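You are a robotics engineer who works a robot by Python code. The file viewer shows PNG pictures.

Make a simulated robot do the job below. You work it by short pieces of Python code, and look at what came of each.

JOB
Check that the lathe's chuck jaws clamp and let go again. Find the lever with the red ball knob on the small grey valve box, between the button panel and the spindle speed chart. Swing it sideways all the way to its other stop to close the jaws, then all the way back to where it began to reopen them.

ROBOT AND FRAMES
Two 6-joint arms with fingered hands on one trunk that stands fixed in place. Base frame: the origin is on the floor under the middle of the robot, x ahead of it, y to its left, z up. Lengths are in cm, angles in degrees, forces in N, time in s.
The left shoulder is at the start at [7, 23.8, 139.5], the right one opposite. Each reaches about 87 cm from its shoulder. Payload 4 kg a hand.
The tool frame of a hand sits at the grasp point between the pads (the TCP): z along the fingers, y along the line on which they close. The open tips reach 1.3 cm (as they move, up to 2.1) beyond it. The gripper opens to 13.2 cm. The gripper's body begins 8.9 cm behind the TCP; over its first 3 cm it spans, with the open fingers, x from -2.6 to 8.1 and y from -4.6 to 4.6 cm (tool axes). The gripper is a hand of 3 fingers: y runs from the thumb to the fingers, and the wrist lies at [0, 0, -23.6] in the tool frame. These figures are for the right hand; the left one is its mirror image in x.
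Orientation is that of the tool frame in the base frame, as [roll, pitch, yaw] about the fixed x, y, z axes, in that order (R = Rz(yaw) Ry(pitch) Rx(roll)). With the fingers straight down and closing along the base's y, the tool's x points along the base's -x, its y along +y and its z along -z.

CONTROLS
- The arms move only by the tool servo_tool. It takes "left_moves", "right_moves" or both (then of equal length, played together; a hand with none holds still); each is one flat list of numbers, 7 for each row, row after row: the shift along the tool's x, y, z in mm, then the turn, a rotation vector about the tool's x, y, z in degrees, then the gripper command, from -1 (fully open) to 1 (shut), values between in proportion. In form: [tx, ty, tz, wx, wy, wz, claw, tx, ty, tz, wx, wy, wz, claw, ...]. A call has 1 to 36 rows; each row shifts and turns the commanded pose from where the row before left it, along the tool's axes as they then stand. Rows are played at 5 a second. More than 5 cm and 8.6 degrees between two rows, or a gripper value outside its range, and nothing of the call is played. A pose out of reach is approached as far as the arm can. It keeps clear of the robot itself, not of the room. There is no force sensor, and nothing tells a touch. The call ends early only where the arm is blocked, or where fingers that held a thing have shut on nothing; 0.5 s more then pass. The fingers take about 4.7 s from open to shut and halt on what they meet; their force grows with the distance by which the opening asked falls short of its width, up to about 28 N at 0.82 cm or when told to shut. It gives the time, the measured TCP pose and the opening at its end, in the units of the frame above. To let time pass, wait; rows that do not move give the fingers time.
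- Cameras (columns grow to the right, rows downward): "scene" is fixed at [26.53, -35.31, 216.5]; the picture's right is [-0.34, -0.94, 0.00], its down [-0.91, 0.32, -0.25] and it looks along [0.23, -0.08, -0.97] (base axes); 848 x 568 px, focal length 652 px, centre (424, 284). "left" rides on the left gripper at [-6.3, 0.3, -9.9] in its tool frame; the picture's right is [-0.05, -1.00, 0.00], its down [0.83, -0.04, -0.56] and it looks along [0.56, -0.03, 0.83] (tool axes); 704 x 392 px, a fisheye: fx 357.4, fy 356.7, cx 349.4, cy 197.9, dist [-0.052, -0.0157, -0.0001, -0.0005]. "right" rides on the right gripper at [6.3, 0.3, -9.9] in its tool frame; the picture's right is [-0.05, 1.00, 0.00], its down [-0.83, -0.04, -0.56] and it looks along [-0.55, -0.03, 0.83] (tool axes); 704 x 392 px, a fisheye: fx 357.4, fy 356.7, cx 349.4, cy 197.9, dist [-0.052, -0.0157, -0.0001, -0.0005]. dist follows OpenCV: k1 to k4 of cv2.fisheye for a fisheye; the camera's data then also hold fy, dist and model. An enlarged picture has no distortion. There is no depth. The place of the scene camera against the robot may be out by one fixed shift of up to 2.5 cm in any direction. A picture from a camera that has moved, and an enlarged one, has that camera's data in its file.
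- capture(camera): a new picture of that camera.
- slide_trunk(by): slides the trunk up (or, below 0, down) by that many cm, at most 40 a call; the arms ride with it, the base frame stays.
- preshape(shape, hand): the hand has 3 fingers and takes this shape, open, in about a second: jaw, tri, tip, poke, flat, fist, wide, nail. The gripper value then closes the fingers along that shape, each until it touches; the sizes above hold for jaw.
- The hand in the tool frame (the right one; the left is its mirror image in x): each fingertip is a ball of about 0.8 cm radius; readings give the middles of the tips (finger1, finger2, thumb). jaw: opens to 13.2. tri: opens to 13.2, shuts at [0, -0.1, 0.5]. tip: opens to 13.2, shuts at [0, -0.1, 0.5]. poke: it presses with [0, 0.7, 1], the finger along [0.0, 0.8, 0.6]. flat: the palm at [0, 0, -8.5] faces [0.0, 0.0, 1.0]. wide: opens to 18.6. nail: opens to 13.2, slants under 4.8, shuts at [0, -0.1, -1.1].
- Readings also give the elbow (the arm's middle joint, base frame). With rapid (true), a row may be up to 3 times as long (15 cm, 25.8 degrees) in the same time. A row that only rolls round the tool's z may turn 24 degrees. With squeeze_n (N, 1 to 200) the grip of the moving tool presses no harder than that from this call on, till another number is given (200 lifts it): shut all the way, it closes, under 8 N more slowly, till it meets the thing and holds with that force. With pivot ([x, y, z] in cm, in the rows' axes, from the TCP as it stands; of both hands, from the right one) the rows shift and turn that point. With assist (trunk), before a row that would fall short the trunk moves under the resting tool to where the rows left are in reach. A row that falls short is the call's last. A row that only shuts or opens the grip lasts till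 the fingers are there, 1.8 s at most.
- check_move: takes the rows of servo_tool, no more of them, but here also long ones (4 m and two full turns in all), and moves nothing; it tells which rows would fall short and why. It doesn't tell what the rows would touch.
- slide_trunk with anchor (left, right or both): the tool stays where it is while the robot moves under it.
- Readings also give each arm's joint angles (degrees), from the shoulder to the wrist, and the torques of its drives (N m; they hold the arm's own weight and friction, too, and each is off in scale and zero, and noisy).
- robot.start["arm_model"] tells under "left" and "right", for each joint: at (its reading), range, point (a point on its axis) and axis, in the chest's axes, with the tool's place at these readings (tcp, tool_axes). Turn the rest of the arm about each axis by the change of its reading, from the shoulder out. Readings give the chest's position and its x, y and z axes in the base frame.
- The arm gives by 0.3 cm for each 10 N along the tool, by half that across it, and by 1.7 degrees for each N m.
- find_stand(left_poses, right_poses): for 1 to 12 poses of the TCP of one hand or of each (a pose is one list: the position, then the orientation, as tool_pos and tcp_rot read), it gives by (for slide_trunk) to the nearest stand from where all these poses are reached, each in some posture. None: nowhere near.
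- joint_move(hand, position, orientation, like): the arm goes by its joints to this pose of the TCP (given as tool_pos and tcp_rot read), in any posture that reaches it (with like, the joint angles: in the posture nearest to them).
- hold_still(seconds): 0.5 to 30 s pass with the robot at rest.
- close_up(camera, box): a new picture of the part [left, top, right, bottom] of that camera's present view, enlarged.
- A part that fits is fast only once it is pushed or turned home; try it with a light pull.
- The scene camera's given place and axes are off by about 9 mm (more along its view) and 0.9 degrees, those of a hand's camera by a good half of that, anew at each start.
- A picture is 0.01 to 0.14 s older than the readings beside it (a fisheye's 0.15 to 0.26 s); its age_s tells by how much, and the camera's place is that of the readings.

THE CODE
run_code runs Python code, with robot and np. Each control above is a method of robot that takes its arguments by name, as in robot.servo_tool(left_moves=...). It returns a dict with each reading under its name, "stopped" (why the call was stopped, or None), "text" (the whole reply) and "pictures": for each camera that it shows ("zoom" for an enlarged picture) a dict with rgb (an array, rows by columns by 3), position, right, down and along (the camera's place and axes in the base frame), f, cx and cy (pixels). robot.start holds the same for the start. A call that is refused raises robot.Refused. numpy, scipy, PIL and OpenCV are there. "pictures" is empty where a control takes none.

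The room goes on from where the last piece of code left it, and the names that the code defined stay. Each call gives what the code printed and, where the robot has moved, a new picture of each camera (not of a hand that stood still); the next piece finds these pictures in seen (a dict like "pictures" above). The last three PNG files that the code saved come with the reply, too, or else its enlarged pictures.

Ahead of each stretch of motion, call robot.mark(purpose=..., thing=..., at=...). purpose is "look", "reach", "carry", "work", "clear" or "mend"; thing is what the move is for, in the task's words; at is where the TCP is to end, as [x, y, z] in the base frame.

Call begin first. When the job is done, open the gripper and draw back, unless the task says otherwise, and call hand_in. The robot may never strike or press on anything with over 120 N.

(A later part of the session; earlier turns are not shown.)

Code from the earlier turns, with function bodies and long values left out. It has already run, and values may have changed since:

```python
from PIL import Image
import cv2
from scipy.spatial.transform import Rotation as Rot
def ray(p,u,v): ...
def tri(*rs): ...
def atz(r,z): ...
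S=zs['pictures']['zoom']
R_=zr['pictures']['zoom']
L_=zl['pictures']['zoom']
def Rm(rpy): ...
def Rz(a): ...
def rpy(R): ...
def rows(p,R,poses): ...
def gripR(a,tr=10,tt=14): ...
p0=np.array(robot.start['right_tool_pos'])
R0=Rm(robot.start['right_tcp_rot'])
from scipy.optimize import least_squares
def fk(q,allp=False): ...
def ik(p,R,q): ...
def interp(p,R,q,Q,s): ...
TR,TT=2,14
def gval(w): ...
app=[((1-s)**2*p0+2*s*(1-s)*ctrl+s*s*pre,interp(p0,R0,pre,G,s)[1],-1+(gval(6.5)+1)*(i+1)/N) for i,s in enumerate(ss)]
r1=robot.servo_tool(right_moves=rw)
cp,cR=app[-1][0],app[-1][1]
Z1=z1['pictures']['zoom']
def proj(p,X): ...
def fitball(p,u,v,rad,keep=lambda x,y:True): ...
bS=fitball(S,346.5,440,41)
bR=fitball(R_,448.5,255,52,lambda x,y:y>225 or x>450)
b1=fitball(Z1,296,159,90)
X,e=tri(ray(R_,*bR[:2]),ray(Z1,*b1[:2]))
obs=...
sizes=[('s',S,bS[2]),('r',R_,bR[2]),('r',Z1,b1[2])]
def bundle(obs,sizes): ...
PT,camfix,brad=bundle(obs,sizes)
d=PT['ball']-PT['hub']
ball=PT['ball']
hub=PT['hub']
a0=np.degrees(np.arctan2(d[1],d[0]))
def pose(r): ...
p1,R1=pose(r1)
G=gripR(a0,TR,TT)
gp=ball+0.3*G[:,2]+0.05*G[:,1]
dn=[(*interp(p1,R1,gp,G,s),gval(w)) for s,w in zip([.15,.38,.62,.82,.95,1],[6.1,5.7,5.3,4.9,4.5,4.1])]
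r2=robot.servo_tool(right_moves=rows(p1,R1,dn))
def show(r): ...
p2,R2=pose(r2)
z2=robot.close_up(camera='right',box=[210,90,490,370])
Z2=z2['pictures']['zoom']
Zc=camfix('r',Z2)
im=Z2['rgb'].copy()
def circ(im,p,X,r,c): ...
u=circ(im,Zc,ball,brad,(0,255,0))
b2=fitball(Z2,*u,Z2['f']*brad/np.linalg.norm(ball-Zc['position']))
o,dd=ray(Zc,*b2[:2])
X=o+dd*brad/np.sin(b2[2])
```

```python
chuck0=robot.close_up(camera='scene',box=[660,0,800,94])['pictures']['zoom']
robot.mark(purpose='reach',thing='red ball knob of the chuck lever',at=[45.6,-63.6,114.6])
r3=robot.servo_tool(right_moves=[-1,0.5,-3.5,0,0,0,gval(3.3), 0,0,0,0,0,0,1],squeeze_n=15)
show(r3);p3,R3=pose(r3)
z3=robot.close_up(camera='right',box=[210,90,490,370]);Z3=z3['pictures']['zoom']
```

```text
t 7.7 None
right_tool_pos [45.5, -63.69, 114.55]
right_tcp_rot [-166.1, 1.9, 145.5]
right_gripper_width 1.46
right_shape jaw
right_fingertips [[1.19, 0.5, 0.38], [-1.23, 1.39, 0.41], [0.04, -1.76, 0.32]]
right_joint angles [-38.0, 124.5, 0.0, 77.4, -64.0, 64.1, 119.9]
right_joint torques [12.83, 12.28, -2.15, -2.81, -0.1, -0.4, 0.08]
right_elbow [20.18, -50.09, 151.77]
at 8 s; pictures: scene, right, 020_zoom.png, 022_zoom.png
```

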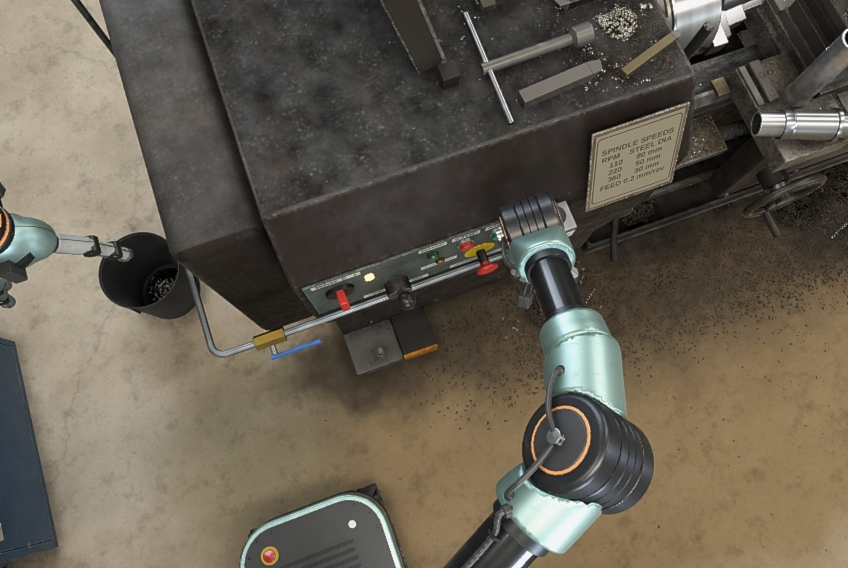

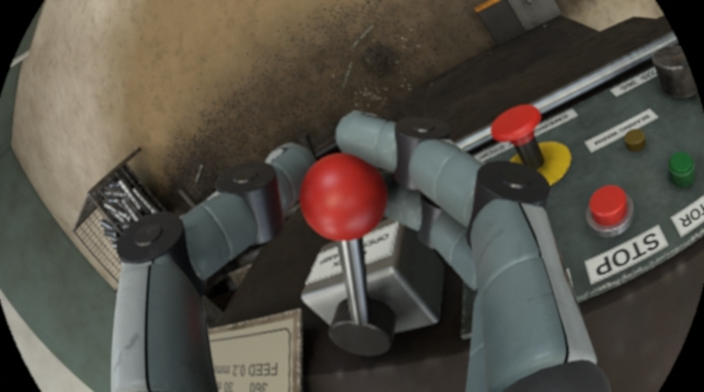

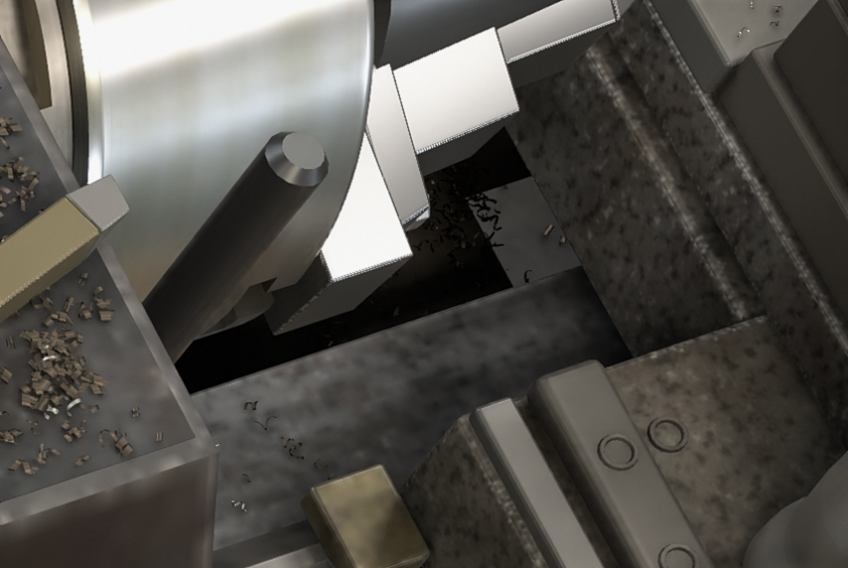

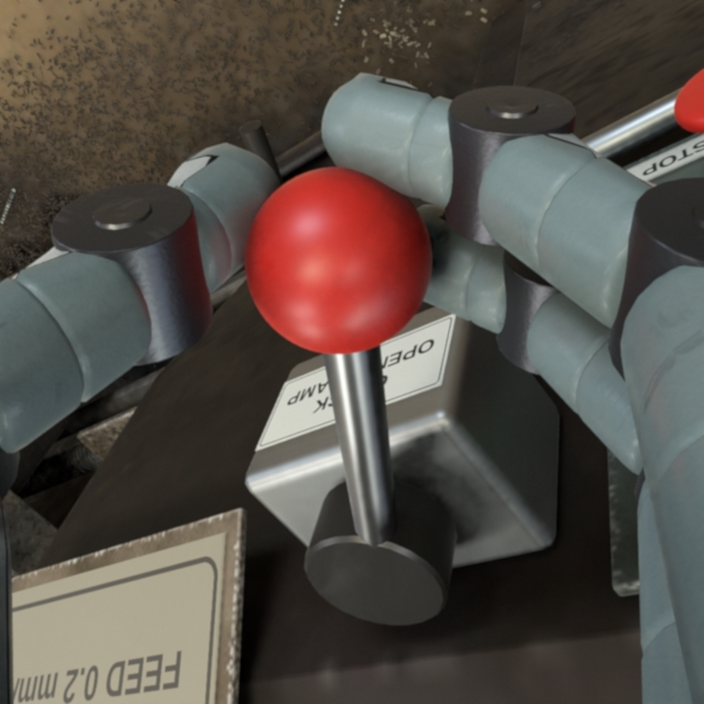

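```python
def ball_in_tool(Z,r,guess=(338,260)):
    p,R=pose(r);Zc=camfix('r',Z);b=fitball(Z,*guess,93);o,dd=ray(Zc,*b[:2]);X=o+dd*brad/np.sin(b[2]);return R.T@(X-p),X
print(ball_in_tool(Z3,r3))
bt=np.array([-0.38,-0.08,-0.45])
ballg=p3+R3@bt;hubg=ballg+(hub-ball);print(ballg,hubg)
def arc(a): return hubg+Rz(a)@(p3-hubg),Rz(a)@R3
cur=0
def swing(angs):
    global cur
    r=robot.servo_tool(right_moves=rows(*arc(cur),[(*arc(a),1) for a in angs]))
    cur=angs[-1];show(r);p,R=pose(r);q,Q=arc(cur)
    print('pos err in tool',R.T@(p-q),'rot err',Rot.from_matrix(Q.T@R).as_rotvec(degrees=True))
    Z=robot.close_up(camera='right',box=[210,90,490,370])['pictures']['zoom']
    try: print('ball',ball_in_tool(Z,r))
    except Exception as e: print(e)
    return r,Z
robot.mark(purpose='work',thing='chuck lever: swing to its other stop to close the jaws',at=[float(x) for x in arc(70)[0]])
r4,Z4=swing([2,6,11,17,23,29,35,41,47,52,55])
```

```text
(array([-0.16, -0.02,  0.03]), array([ 45.62, -63.8 , 114.54]))
[ 45.82 -63.87 115.02] [ 54.54 -70.   113.66]
t 10.5 None
right_tool_pos [44.03, -73.86, 114.22]
right_tcp_rot [-165.9, 1.6, -159.6]
right_gripper_width 0.6
right_shape jaw
right_fingertips [[1.11, -0.04, 0.41], [-1.26, 1.28, 0.63], [-0.03, -1.23, 0.36]]
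right_joint angles [-27.4, 107.5, 0.0, 68.0, -74.4, 60.3, 52.1]
right_joint torques [13.46, 19.92, -2.0, -3.02, -0.42, -1.17, 0.1]
right_elbow [14.11, -54.29, 146.68]
pos err in tool [0.18 0.06 0.32] rot err [0.2  0.32 0.02]
ball (array([-0.96,  0.03,  0.48]), array([ 44.98, -73.6 , 113.77]))
at 10 s; pictures: scene, right, 025_zoom.png
```

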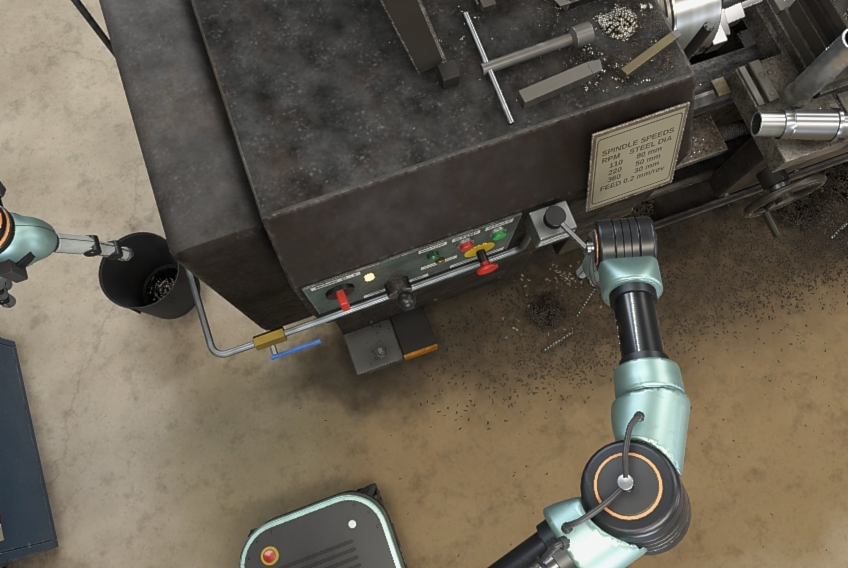

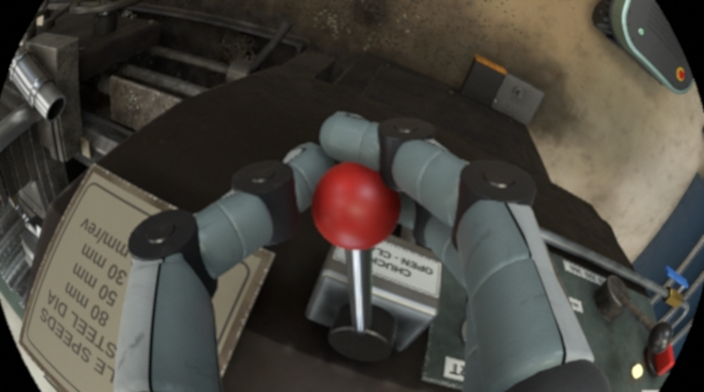

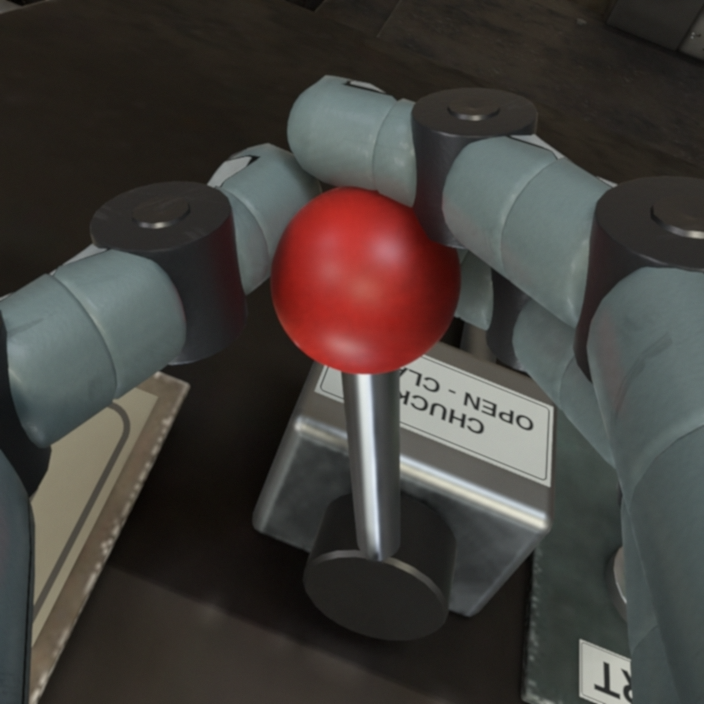

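```python
def fitball(p,u,v,rad,keep=lambda x,y:True):
    im=cv2.GaussianBlur(p['rgb'],(3,3),0).astype(float)
    g=np.maximum(im[...,1],im[...,2])
    m=((im[...,0]-g>28)&(im[...,0]>1.6*g)).astype(np.uint8)
    cs,_=cv2.findContours(m,cv2.RETR_EXTERNAL,cv2.CHAIN_APPROX_NONE)
    c=max(cs,key=lambda c:cv2.pointPolygonTest(c,(float(u),float(v)),True))
    pts=c[:,0];u,v=pts.mean(0)
    D=np.array([ray(p,*q)[1] for q in pts])
    def f(x): return np.arccos(D@ray(p,x[0],x[1])[1])-x[2]
    s=least_squares(f,[u,v,rad/p['f']],loss='cauchy',f_scale=0.7/p['f'],x_scale=[1,1,1/p['f']],gtol=1e-14)
    return s.x[0],s.x[1],s.x[2]
print(ball_in_tool(Z2,r2),ball_in_tool(Z3,r3),ball_in_tool(Z4,r4))
s4=robot.close_up(camera='scene',box=[490,180,630,300])['pictures']['zoom']
chuck4=robot.close_up(camera='scene',box=[660,0,800,94])['pictures']['zoom']
def overlay(s,angs):
    sc=camfix('s',s);im=s['rgb'].copy()
    for a in angs:
        b=hub+Rz(a)@(ball-hub);h=hub+[0,0,-0.9]
        cv2.line(im,tuple(int(round(x)) for x in proj(sc,h+(b-h)*.3)),tuple(int(round(x)) for x in proj(sc,b)),(0,255,0),1)
        cv2.putText(im,str(a),tuple(int(x) for x in proj(sc,b)),0,.5,(0,255,0))
    return im
Image.fromarray(overlay(s4,[0,50,55,70])).save('o.png');Image.fromarray(chuck4['rgb']).save('c.png')
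```

```text
(array([-0.03,  0.09, -0.52]), array([ 45.62, -63.51, 114.72])) (array([ 0.07,  0.02, -0.26]), array([ 45.49, -63.58, 114.8 ])) (array([-0.34,  0.29, -0.53]), array([ 44.19, -73.36, 114.67]))
at 10 s; pictures: o.png, c.png
```

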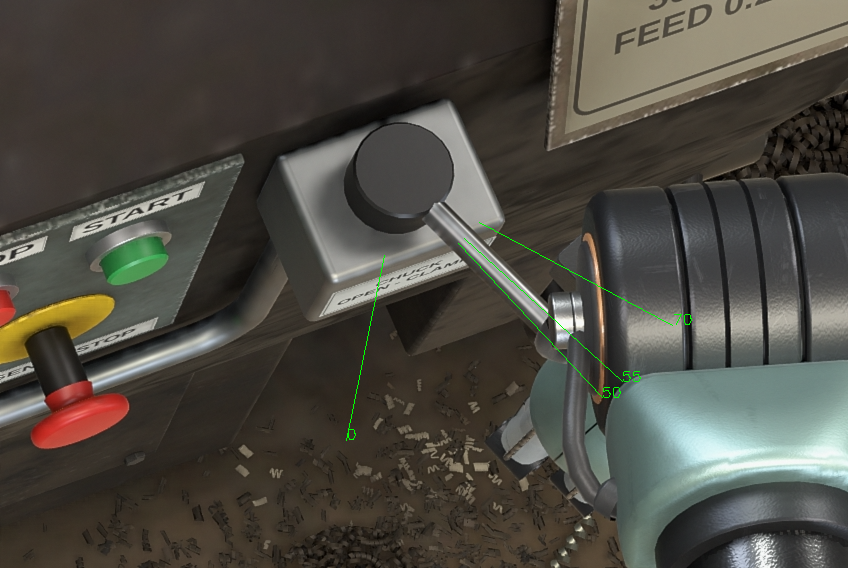

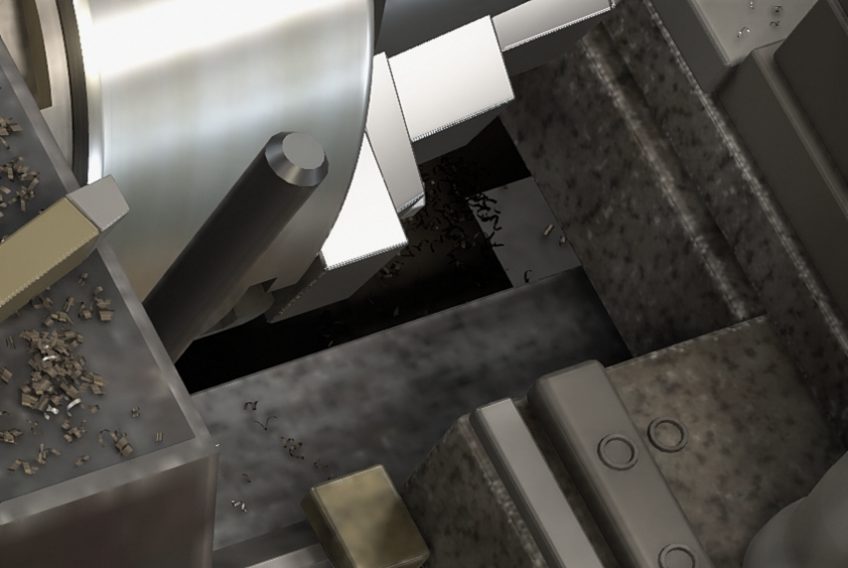

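```python
def lever_ang(X): return np.degrees(np.arctan2(*(X-hub)[[1,0]]))%360-a0
def look(angs):
    s=robot.close_up(camera='scene',box=[490,180,630,300])['pictures']['zoom']
    c=robot.close_up(camera='scene',box=[660,0,800,94])['pictures']['zoom']
    Image.fromarray(overlay(s,angs)).save('o.png');Image.fromarray(c['rgb']).save('c.png')
    print('jaw shift px',jaw(c));return s,c
def jaw(c):
    t=chuck0['rgb'][45:165,400:530];m=cv2.matchTemplate(c['rgb'][0:200,360:570],t,cv2.TM_CCOEFF_NORMED)
    y,x=np.unravel_index(m.argmax(),m.shape);return int(x-40),int(y-45)
print(lever_ang(ball_in_tool(Z4,r4)[1]),jaw(chuck4))
robot.mark(purpose='work',thing='chuck lever: swing to its other stop to close the jaws',at=[float(x) for x in arc(73)[0]])
r5,Z5=swing([58,62,66,69,71.5,73])
print(lever_ang(ball_in_tool(Z5,r5)[1]))
Image.fromarray(Z5['rgb']).save('h.png');s5,chuck5=look([0,65,70,75])
```

```text
54.854876324824204 (-5, -12)
t 12.1 None
right_tool_pos [45.74, -76.82, 114.25]
right_tcp_rot [-165.9, 1.6, -141.5]
right_gripper_width 0.48
right_shape jaw
right_fingertips [[1.11, -0.04, 0.41], [-1.21, 1.37, 0.53], [-0.03, -1.23, 0.36]]
right_joint angles [-43.0, 114.4, 0.0, 53.2, -48.5, 54.6, 17.1]
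right_joint torques [15.02, 18.33, -1.99, -5.95, 0.25, -1.93, 0.15]
right_elbow [18.29, -52.92, 147.22]
pos err in tool [0.11 0.13 0.27] rot err [ 0.2   0.29 -0.07]
ball (array([ 0.02,  0.5 , -0.47]), array([ 45.34, -76.36, 114.58]))
71.83177689332871
jaw shift px (-5, -12)
at 12 s; pictures: scene, right, h.png, o.png, c.png
```

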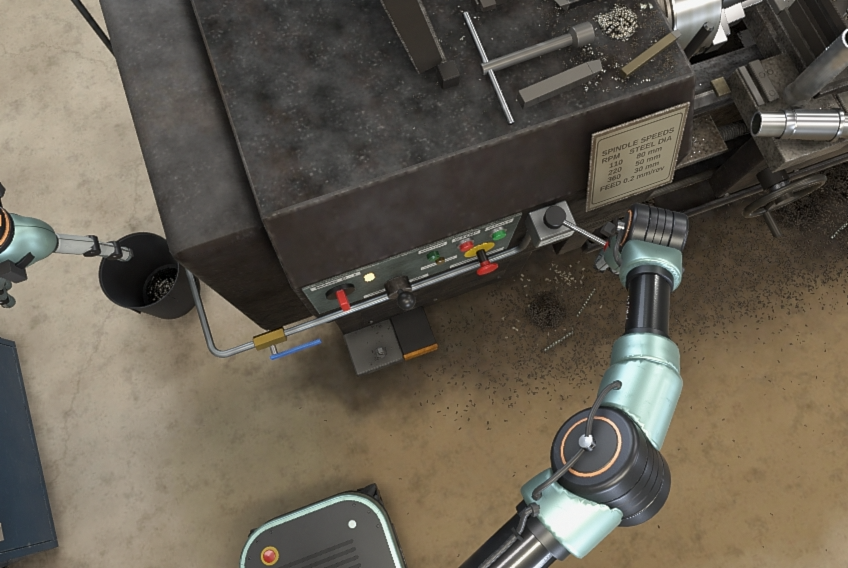

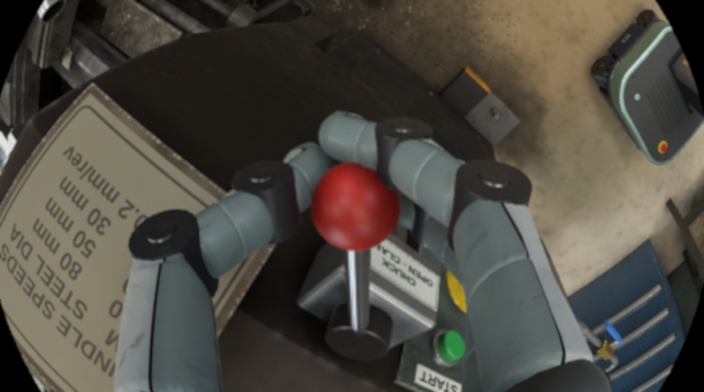

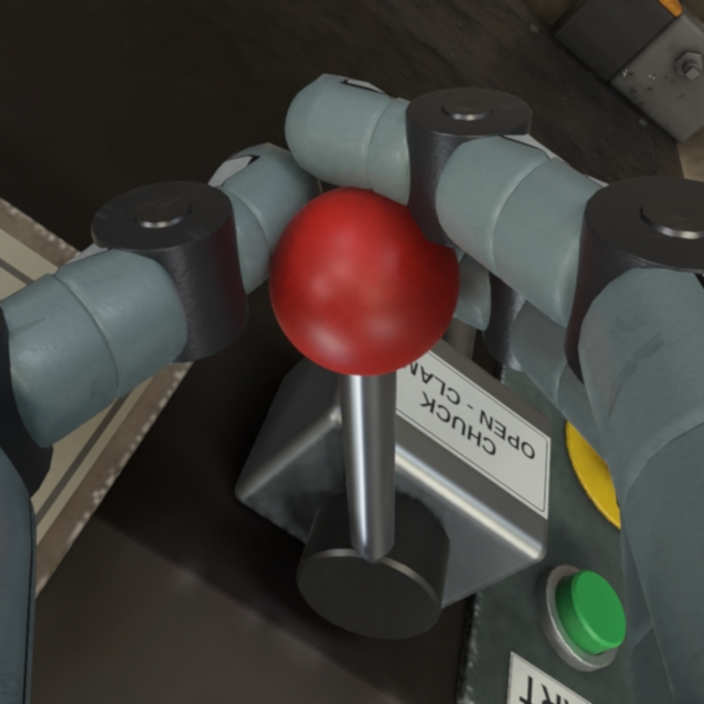

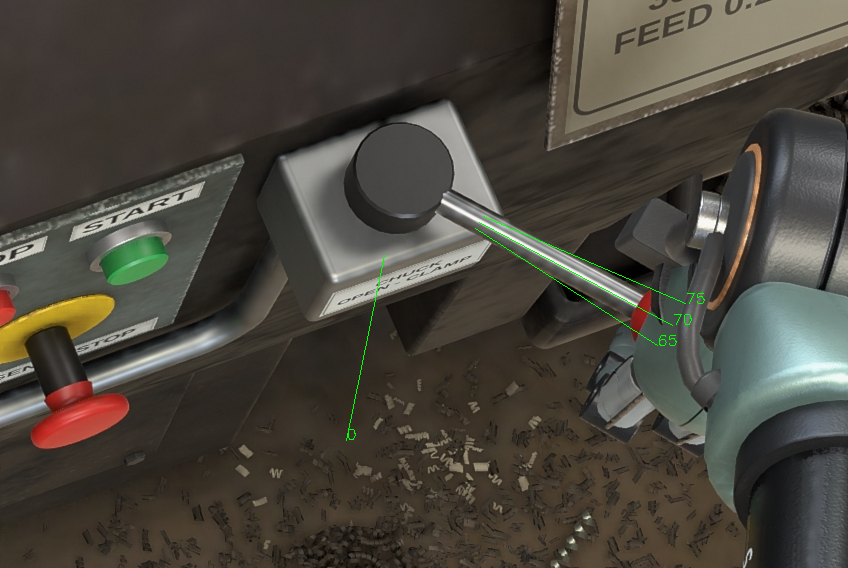

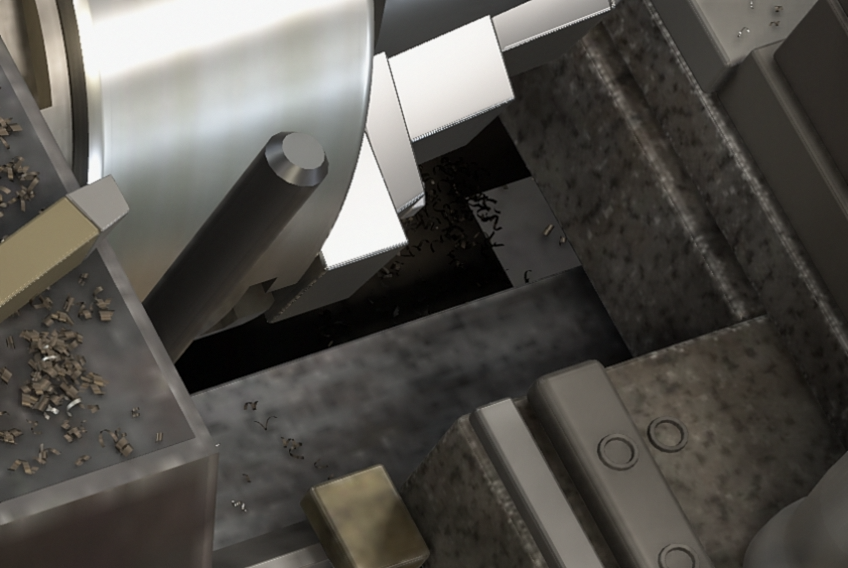

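```python
robot.mark(purpose='work',thing='chuck lever: press home on its CLAMP stop',at=[float(x) for x in arc(75.5)[0]])
r6,Z6=swing([74.5,75.5])
print(lever_ang(ball_in_tool(Z6,r6)[1]))
Image.fromarray(Z6['rgb']).save('h.png');s6,chuck6=look([0,65,70,75])
for s in (s5,s6):
    g=s['rgb'].astype(float).mean(2);print([int(230+np.argmax(cv2.GaussianBlur(g,(5,5),0)[230:320,x])) for x in (560,580,600,620)])
```

```text
t 13.0 None
right_tool_pos [46.01, -77.04, 114.2]
right_tcp_rot [-166.4, 1.6, -139.0]
right_gripper_width 0.48
right_shape jaw
right_fingertips [[1.11, -0.04, 0.41], [-1.14, 1.38, 0.5], [0.05, -1.02, 0.26]]
right_joint angles [-45.9, 115.4, 0.0, 50.5, -43.7, 54.7, 11.8]
right_joint torques [15.96, 18.02, -1.94, -7.94, -0.13, -2.95, 0.12]
right_elbow [18.92, -52.75, 146.88]
pos err in tool [0.04 0.28 0.29] rot err [-0.3   0.29 -0.07]
ball (array([-0.07,  0.76, -0.85]), array([ 45.44, -76.29, 114.85]))
71.83186257706177
jaw shift px (-5, -12)
[264, 275, 285, 296]
[264, 275, 285, 296]
at 13 s; pictures: scene, h.png, o.png, c.png
```

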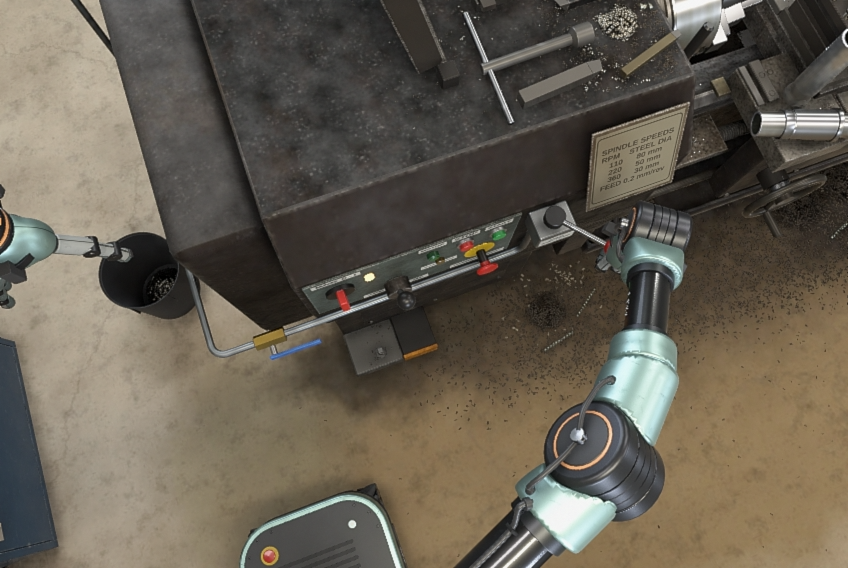

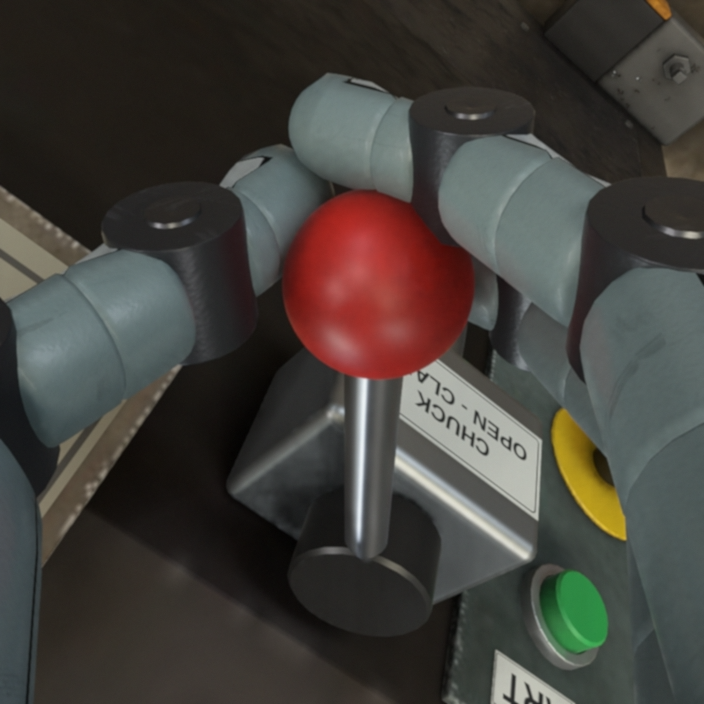

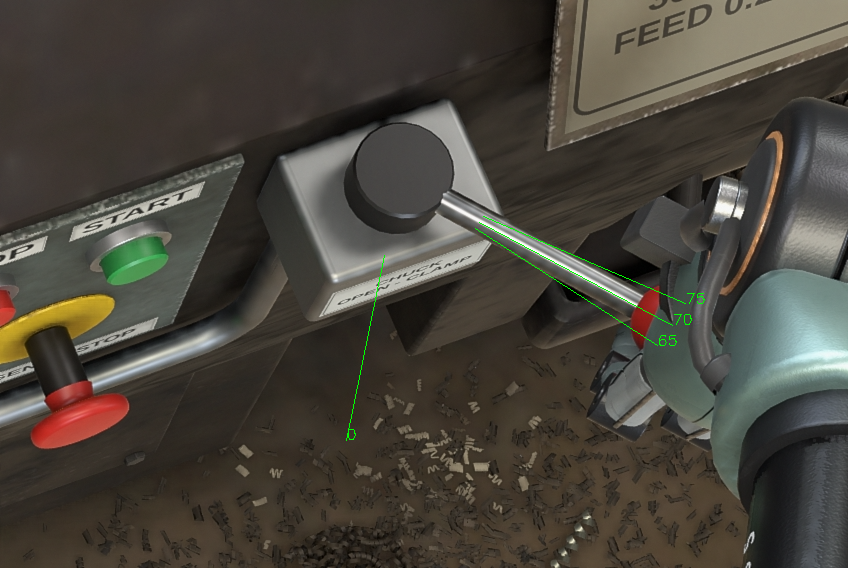

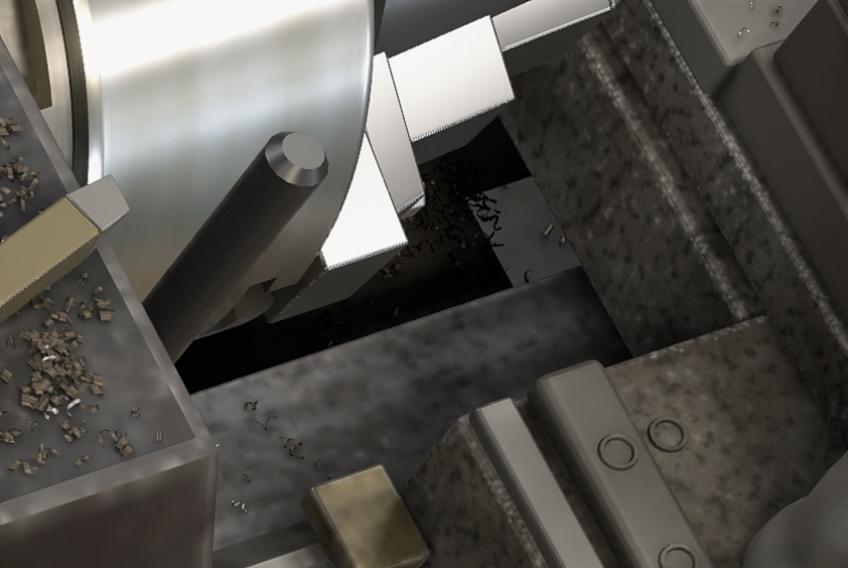

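```python
robot.mark(purpose='work',thing='chuck lever: swing back to where it began to reopen the jaws',at=[float(x) for x in arc(-2.5)[0]])
r7,Z7=swing([73,69,64,58,52,46,40,34,28,22,16,11,6.5,3,0.5,-1.3,-2.5])
print(lever_ang(ball_in_tool(Z7,r7)[1]))
Image.fromarray(Z7['rgb']).save('h.png');s7,chuck7=look([0,5])
```

```text
t 16.9 None
right_tool_pos [45.31, -63.78, 114.05]
right_tcp_rot [-165.8, 1.2, 142.9]
right_gripper_width 0.47
right_shape jaw
right_fingertips [[1.11, -0.04, 0.41], [-1.23, 0.91, 0.39], [0.02, -1.5, 0.4]]
right_joint angles [-40.0, 126.1, 0.0, 76.3, -61.6, 64.2, 121.5]
right_joint torques [18.85, 16.23, -1.85, -2.85, 1.11, -1.76, 0.16]
right_elbow [21.46, -49.67, 152.09]
pos err in tool [ 0.1  -0.52  0.65] rot err [ 0.3   0.7  -0.07]
ball (array([-0.07,  0.08, -0.77]), array([ 45.51, -63.6 , 114.78]))
-0.3815228294477322
jaw shift px (0, 0)
at 17 s; pictures: scene, right, h.png, o.png, c.png
```

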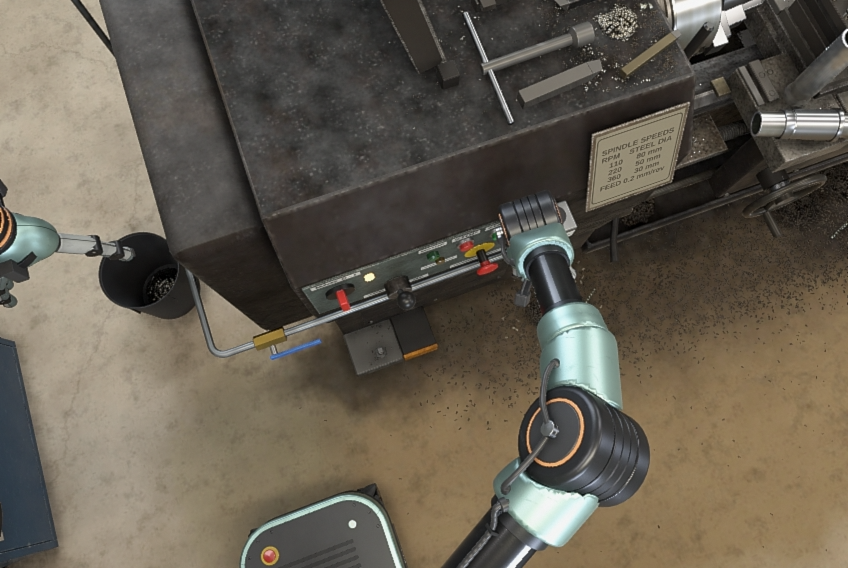

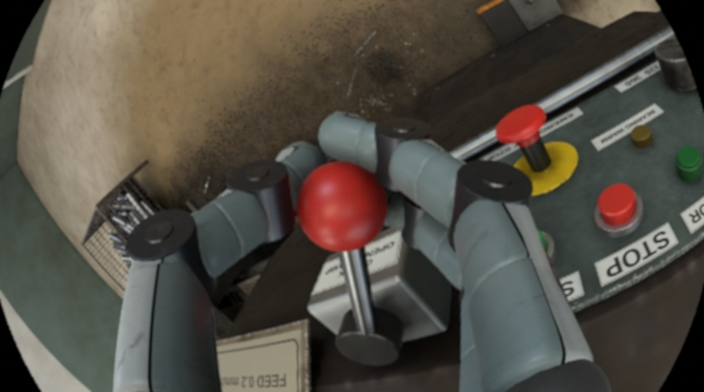

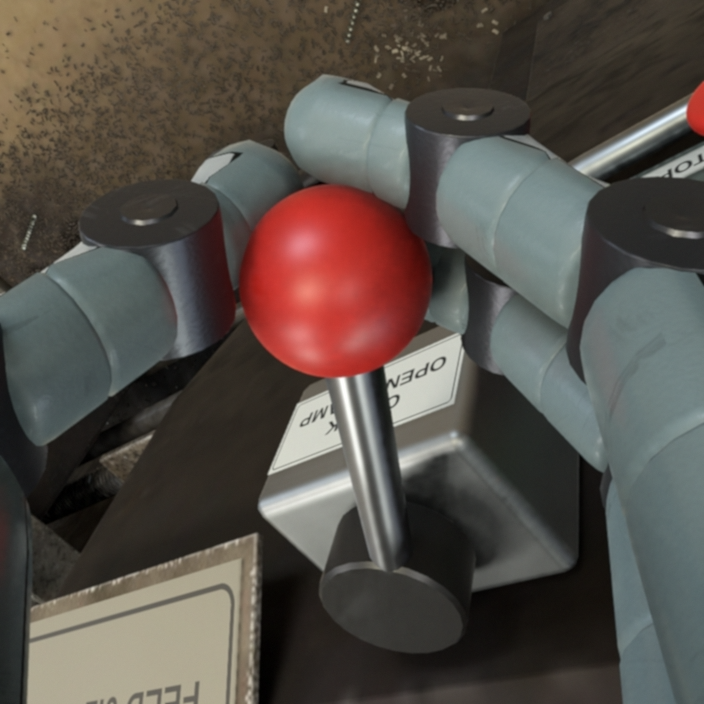

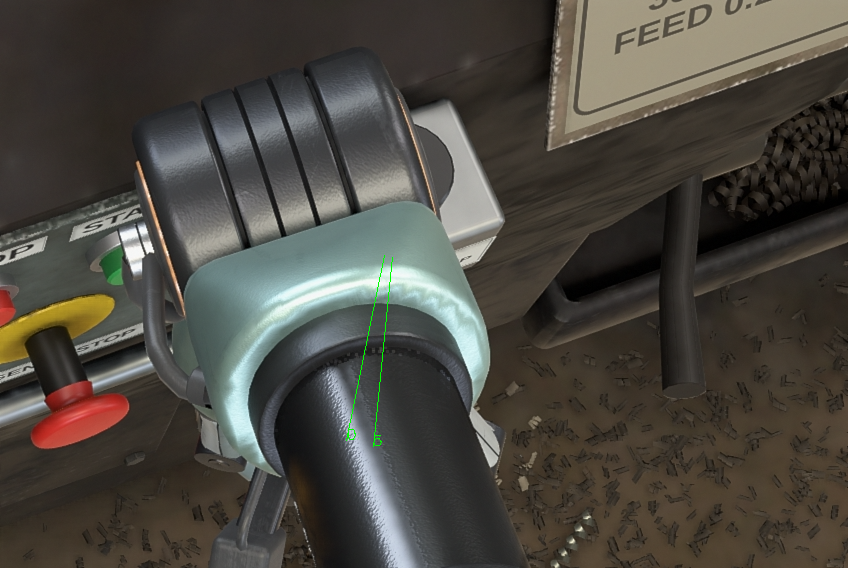

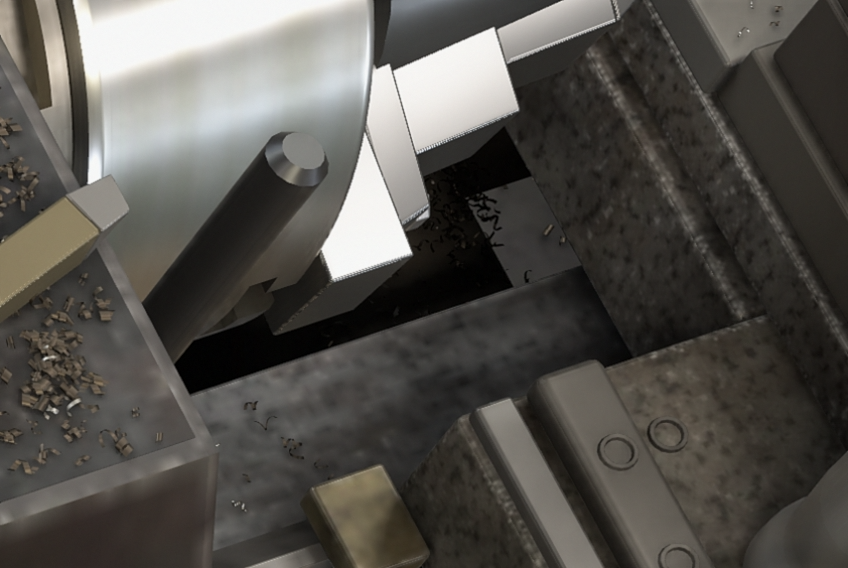

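```python
pa,Ra=arc(cur)
up=pa-5*Ra[:,2];end=np.array([33.,-71.,131.]);c_=pa-13*Ra[:,2]
Rend=interp(pa,Ra,p0,R0,0.5)[1]
out=[(pa,Ra,gval(6.5)),(pa-1*Ra[:,2],Ra,gval(7)),(pa-2.8*Ra[:,2],Ra,gval(7.5)),(up,Ra,gval(8.1))]
sl=[.14,.28,.42,.55,.67,.78,.88,.96,1]
for i,s in enumerate(sl):
    out.append(((1-s)**2*up+2*s*(1-s)*c_+s*s*end,interp(pa,Ra,end,Rend,s)[1],max(-1,gval(8.1+5.1*(i+1)/len(sl)))))
q=np.array(r7['right_joint angles']);qs=[]
for p,R,g in out:
    q,e=ik(p,R,q);qs.append(q);print(p,q)
rw=rows(pa,Ra,out);ck=robot.check_move(right_moves=rw)['text'];print(ck)
if 'every row is in reach' in ck and min(q[1] for q in qs)>98:
    robot.mark(purpose='clear',thing='red ball knob of the chuck lever',at=[float(x) for x in end])
    r8=robot.servo_tool(right_moves=rw);show(r8)
    s8,chuck8=look([0])
```

```text
[ 45.78 -63.3  114.55] [-41.04 126.92   0.    75.14 -59.99  63.4  120.72]
[ 45.9  -63.09 115.52] [-39.75 127.18   0.    75.38 -60.03  64.59 120.78]
[ 46.12 -62.71 117.27] [-37.61 127.77   0.    75.64 -59.88  66.67 120.78]
[ 46.38 -62.25 119.4 ] [-35.3  128.74   0.    75.69 -59.32  69.09 120.58]
[ 46.35 -62.01 121.5 ] [-32.01 128.45   0.    75.93 -59.3   71.46 117.38]
[ 45.71 -62.25 123.44] [-27.83 126.84   0.    76.42 -60.7   74.35 114.16]
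[ 44.48 -62.97 125.23] [-22.51 123.82   0.    77.06 -63.67  78.06 110.85]
[ 42.8  -64.06 126.75] [-16.17 119.56   0.    77.62 -68.06  82.68 107.55]
[ 40.79 -65.43 128.04] [ -8.55 114.15   0.    77.9  -73.94  88.53 104.07]
[ 38.57 -66.99 129.12] [  0.99 107.37   0.    77.74 -81.8   96.1  100.14]
[ 36.22 -68.67 130.02] [ 15.29  97.42   0.    77.03 -94.58 107.45  94.96]
[ 34.12 -70.18 130.69] [  27.12   90.      0.     73.81 -106.29  117.02   87.69]
[ 33. -71. 131.] [  28.44   90.      0.     71.51 -107.56  118.18   84.26]
right hand would fall short: row 12, 13 (row 12: joint 5 at its end (1 is at the shoulder); short by 1.6 cm and 1.0 degrees; the last pose is in reach with the trunk moved by -5.0 cm; with assist the robot looks for a place from which the rows are in reach)
right fingertips at the last pose, as now bent (base frame): [[31.9, -70.5, 130.7], [34.4, -70.4, 130.6], [32.5, -72.3, 130.9]]
at 17 s; pictures: scene
```

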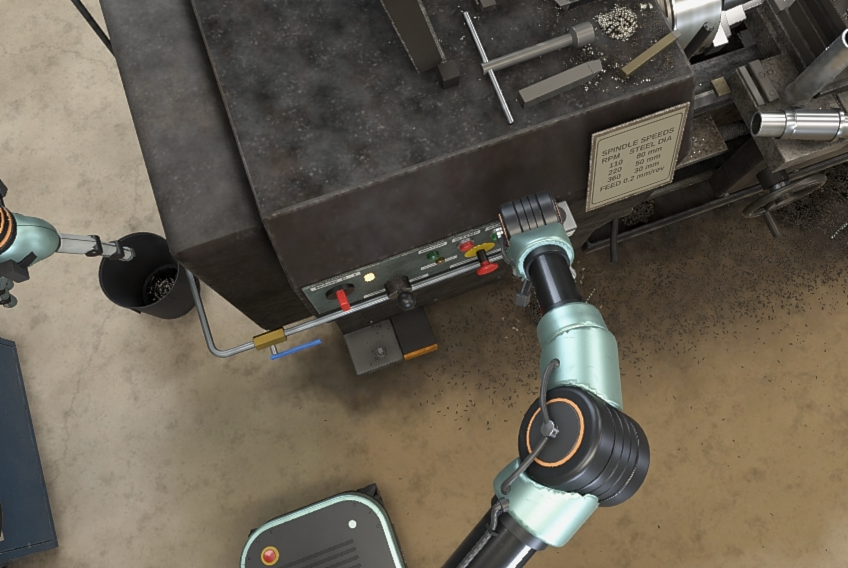

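```python
end,Rend=app[4][0],app[4][1]
out=out[:4]
for i,s in enumerate(sl):
    out.append(((1-s)**2*up+2*s*(1-s)*c_+s*s*end,interp(pa,Ra,end,Rend,s)[1],max(-1,gval(8.1+5.1*(i+1)/len(sl)))))
q=np.array(r7['right_joint angles']);qs=[]
for p,R,g in out:
    q,e=ik(p,R,q);qs.append(q);print(p,q)
rw=rows(pa,Ra,out);ck=robot.check_move(right_moves=rw)['text'];print(ck)
if 'every row is in reach' in ck and min(q[1] for q in qs)>98:
    robot.mark(purpose='clear',thing='red ball knob of the chuck lever',at=[float(x) for x in end])
    r8=robot.servo_tool(right_moves=rw);show(r8)
    s8,chuck8=look([0])
```

```text
[ 45.78 -63.3  114.55] [-41.04 126.92   0.    75.14 -59.99  63.4  120.72]
[ 45.9  -63.09 115.52] [-39.75 127.18   0.    75.38 -60.03  64.59 120.78]
[ 46.12 -62.71 117.27] [-37.61 127.77   0.    75.64 -59.88  66.67 120.78]
[ 46.38 -62.25 119.4 ] [-35.3  128.74   0.    75.69 -59.32  69.09 120.58]
[ 46.42 -62.05 121.53] [-32.04 128.44   0.    75.71 -59.08  71.38 116.44]
[ 46.01 -62.41 123.57] [-28.41 127.22   0.    75.35 -59.65  74.09 111.84]
[ 45.16 -63.32 125.52] [-24.35 125.13   0.    74.51 -61.06  77.34 106.71]
[ 43.96 -64.67 127.26] [-20.18 122.53   0.    73.1  -63.1   80.88 101.36]
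[ 42.51 -66.33 128.79] [-16.06 119.75   0.    71.04 -65.5   84.58  95.71]
[ 40.9  -68.22 130.14] [-12.27 117.13   0.    68.26 -67.98  88.19  89.72]
[ 39.19 -70.23 131.32] [ -9.16 115.01   0.    64.7  -70.17  91.42  83.38]
[ 37.65 -72.04 132.23] [ -7.33 113.75   0.    60.89 -71.54  93.73  77.51]
[ 36.83 -73.01 132.68] [ -6.8  113.34   0.    58.56 -71.96  94.74  74.25]
every row is in reach
right fingertips at the last pose, as now bent (base frame): [[35.7, -72.6, 132.4], [38.2, -72.3, 132.3], [36.5, -74.3, 132.6]]
t 21.0 None
right_tool_pos [36.82, -72.94, 132.85]
right_tcp_rot [-174.2, -0.5, 166.0]
right_gripper_width 13.21
right_shape jaw
right_fingertips [[1.18, 7.42, 0.61], [-1.25, 7.33, 0.59], [0.05, -7.49, 0.46]]
right_joint angles [-4.5, 112.7, 0.0, 60.0, -73.9, 96.0, 75.6]
right_joint torques [7.02, 16.62, -1.61, -0.62, -0.12, -0.12, 0.11]
right_elbow [10.94, -53.58, 151.71]
jaw shift px (0, 0)
at 21 s; pictures: scene, right, left, o.png, c.png
```

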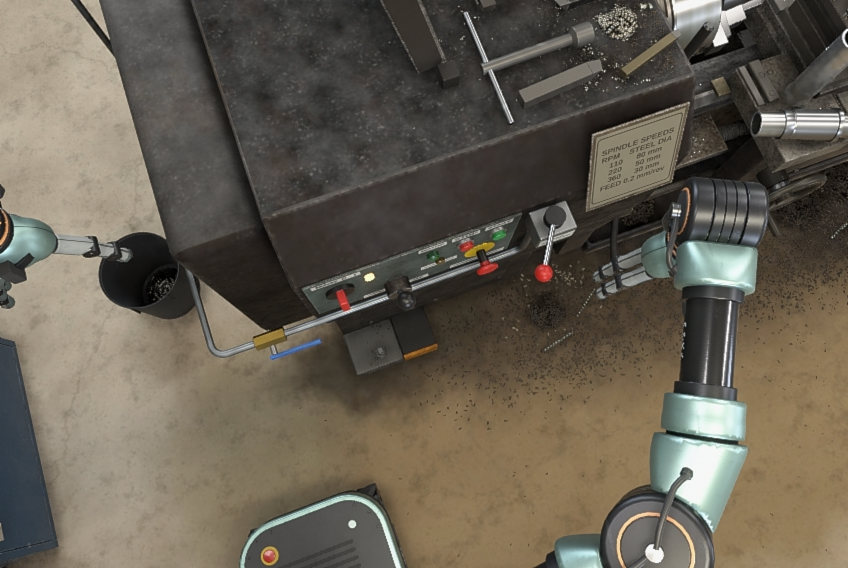

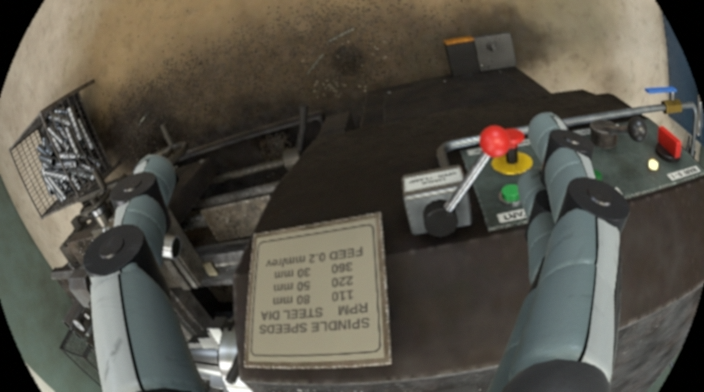

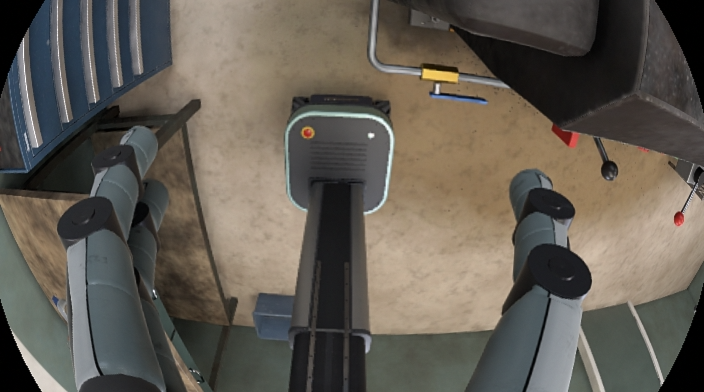

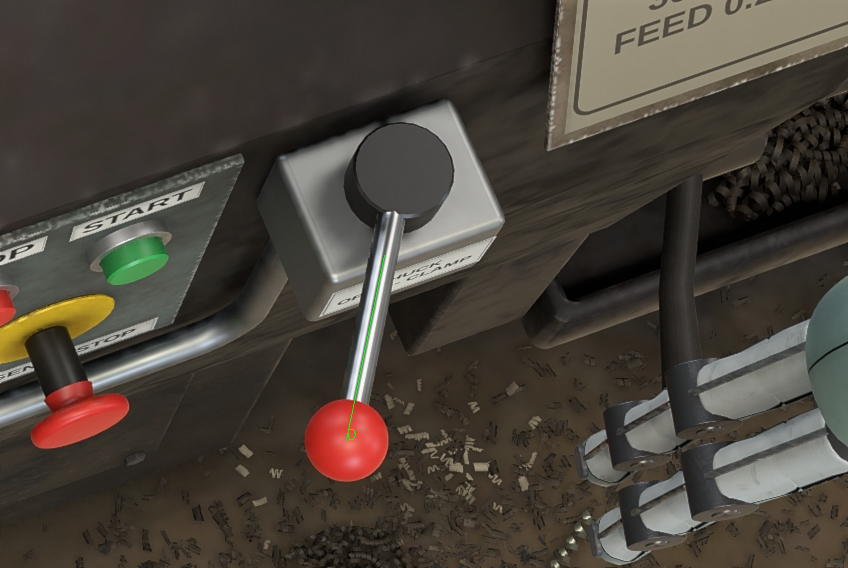

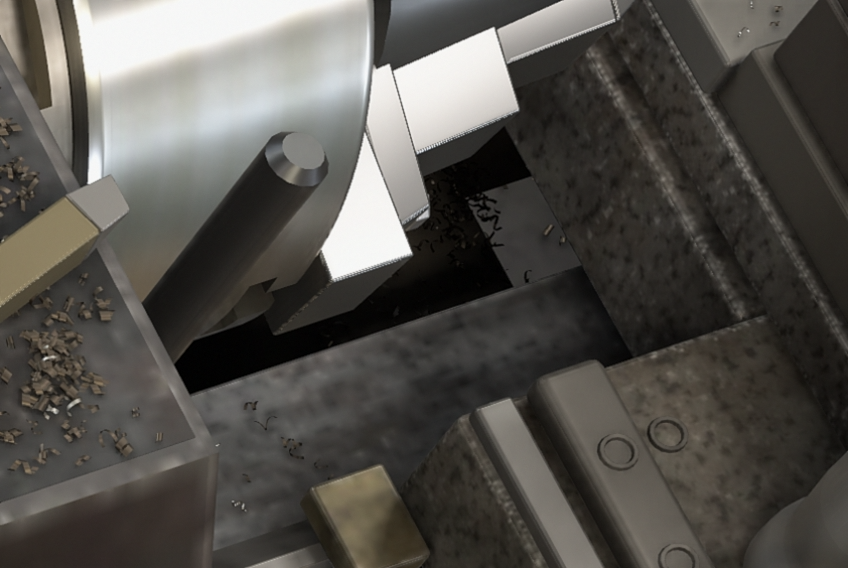

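Request:
hand_in()

```text
Handed in.
```

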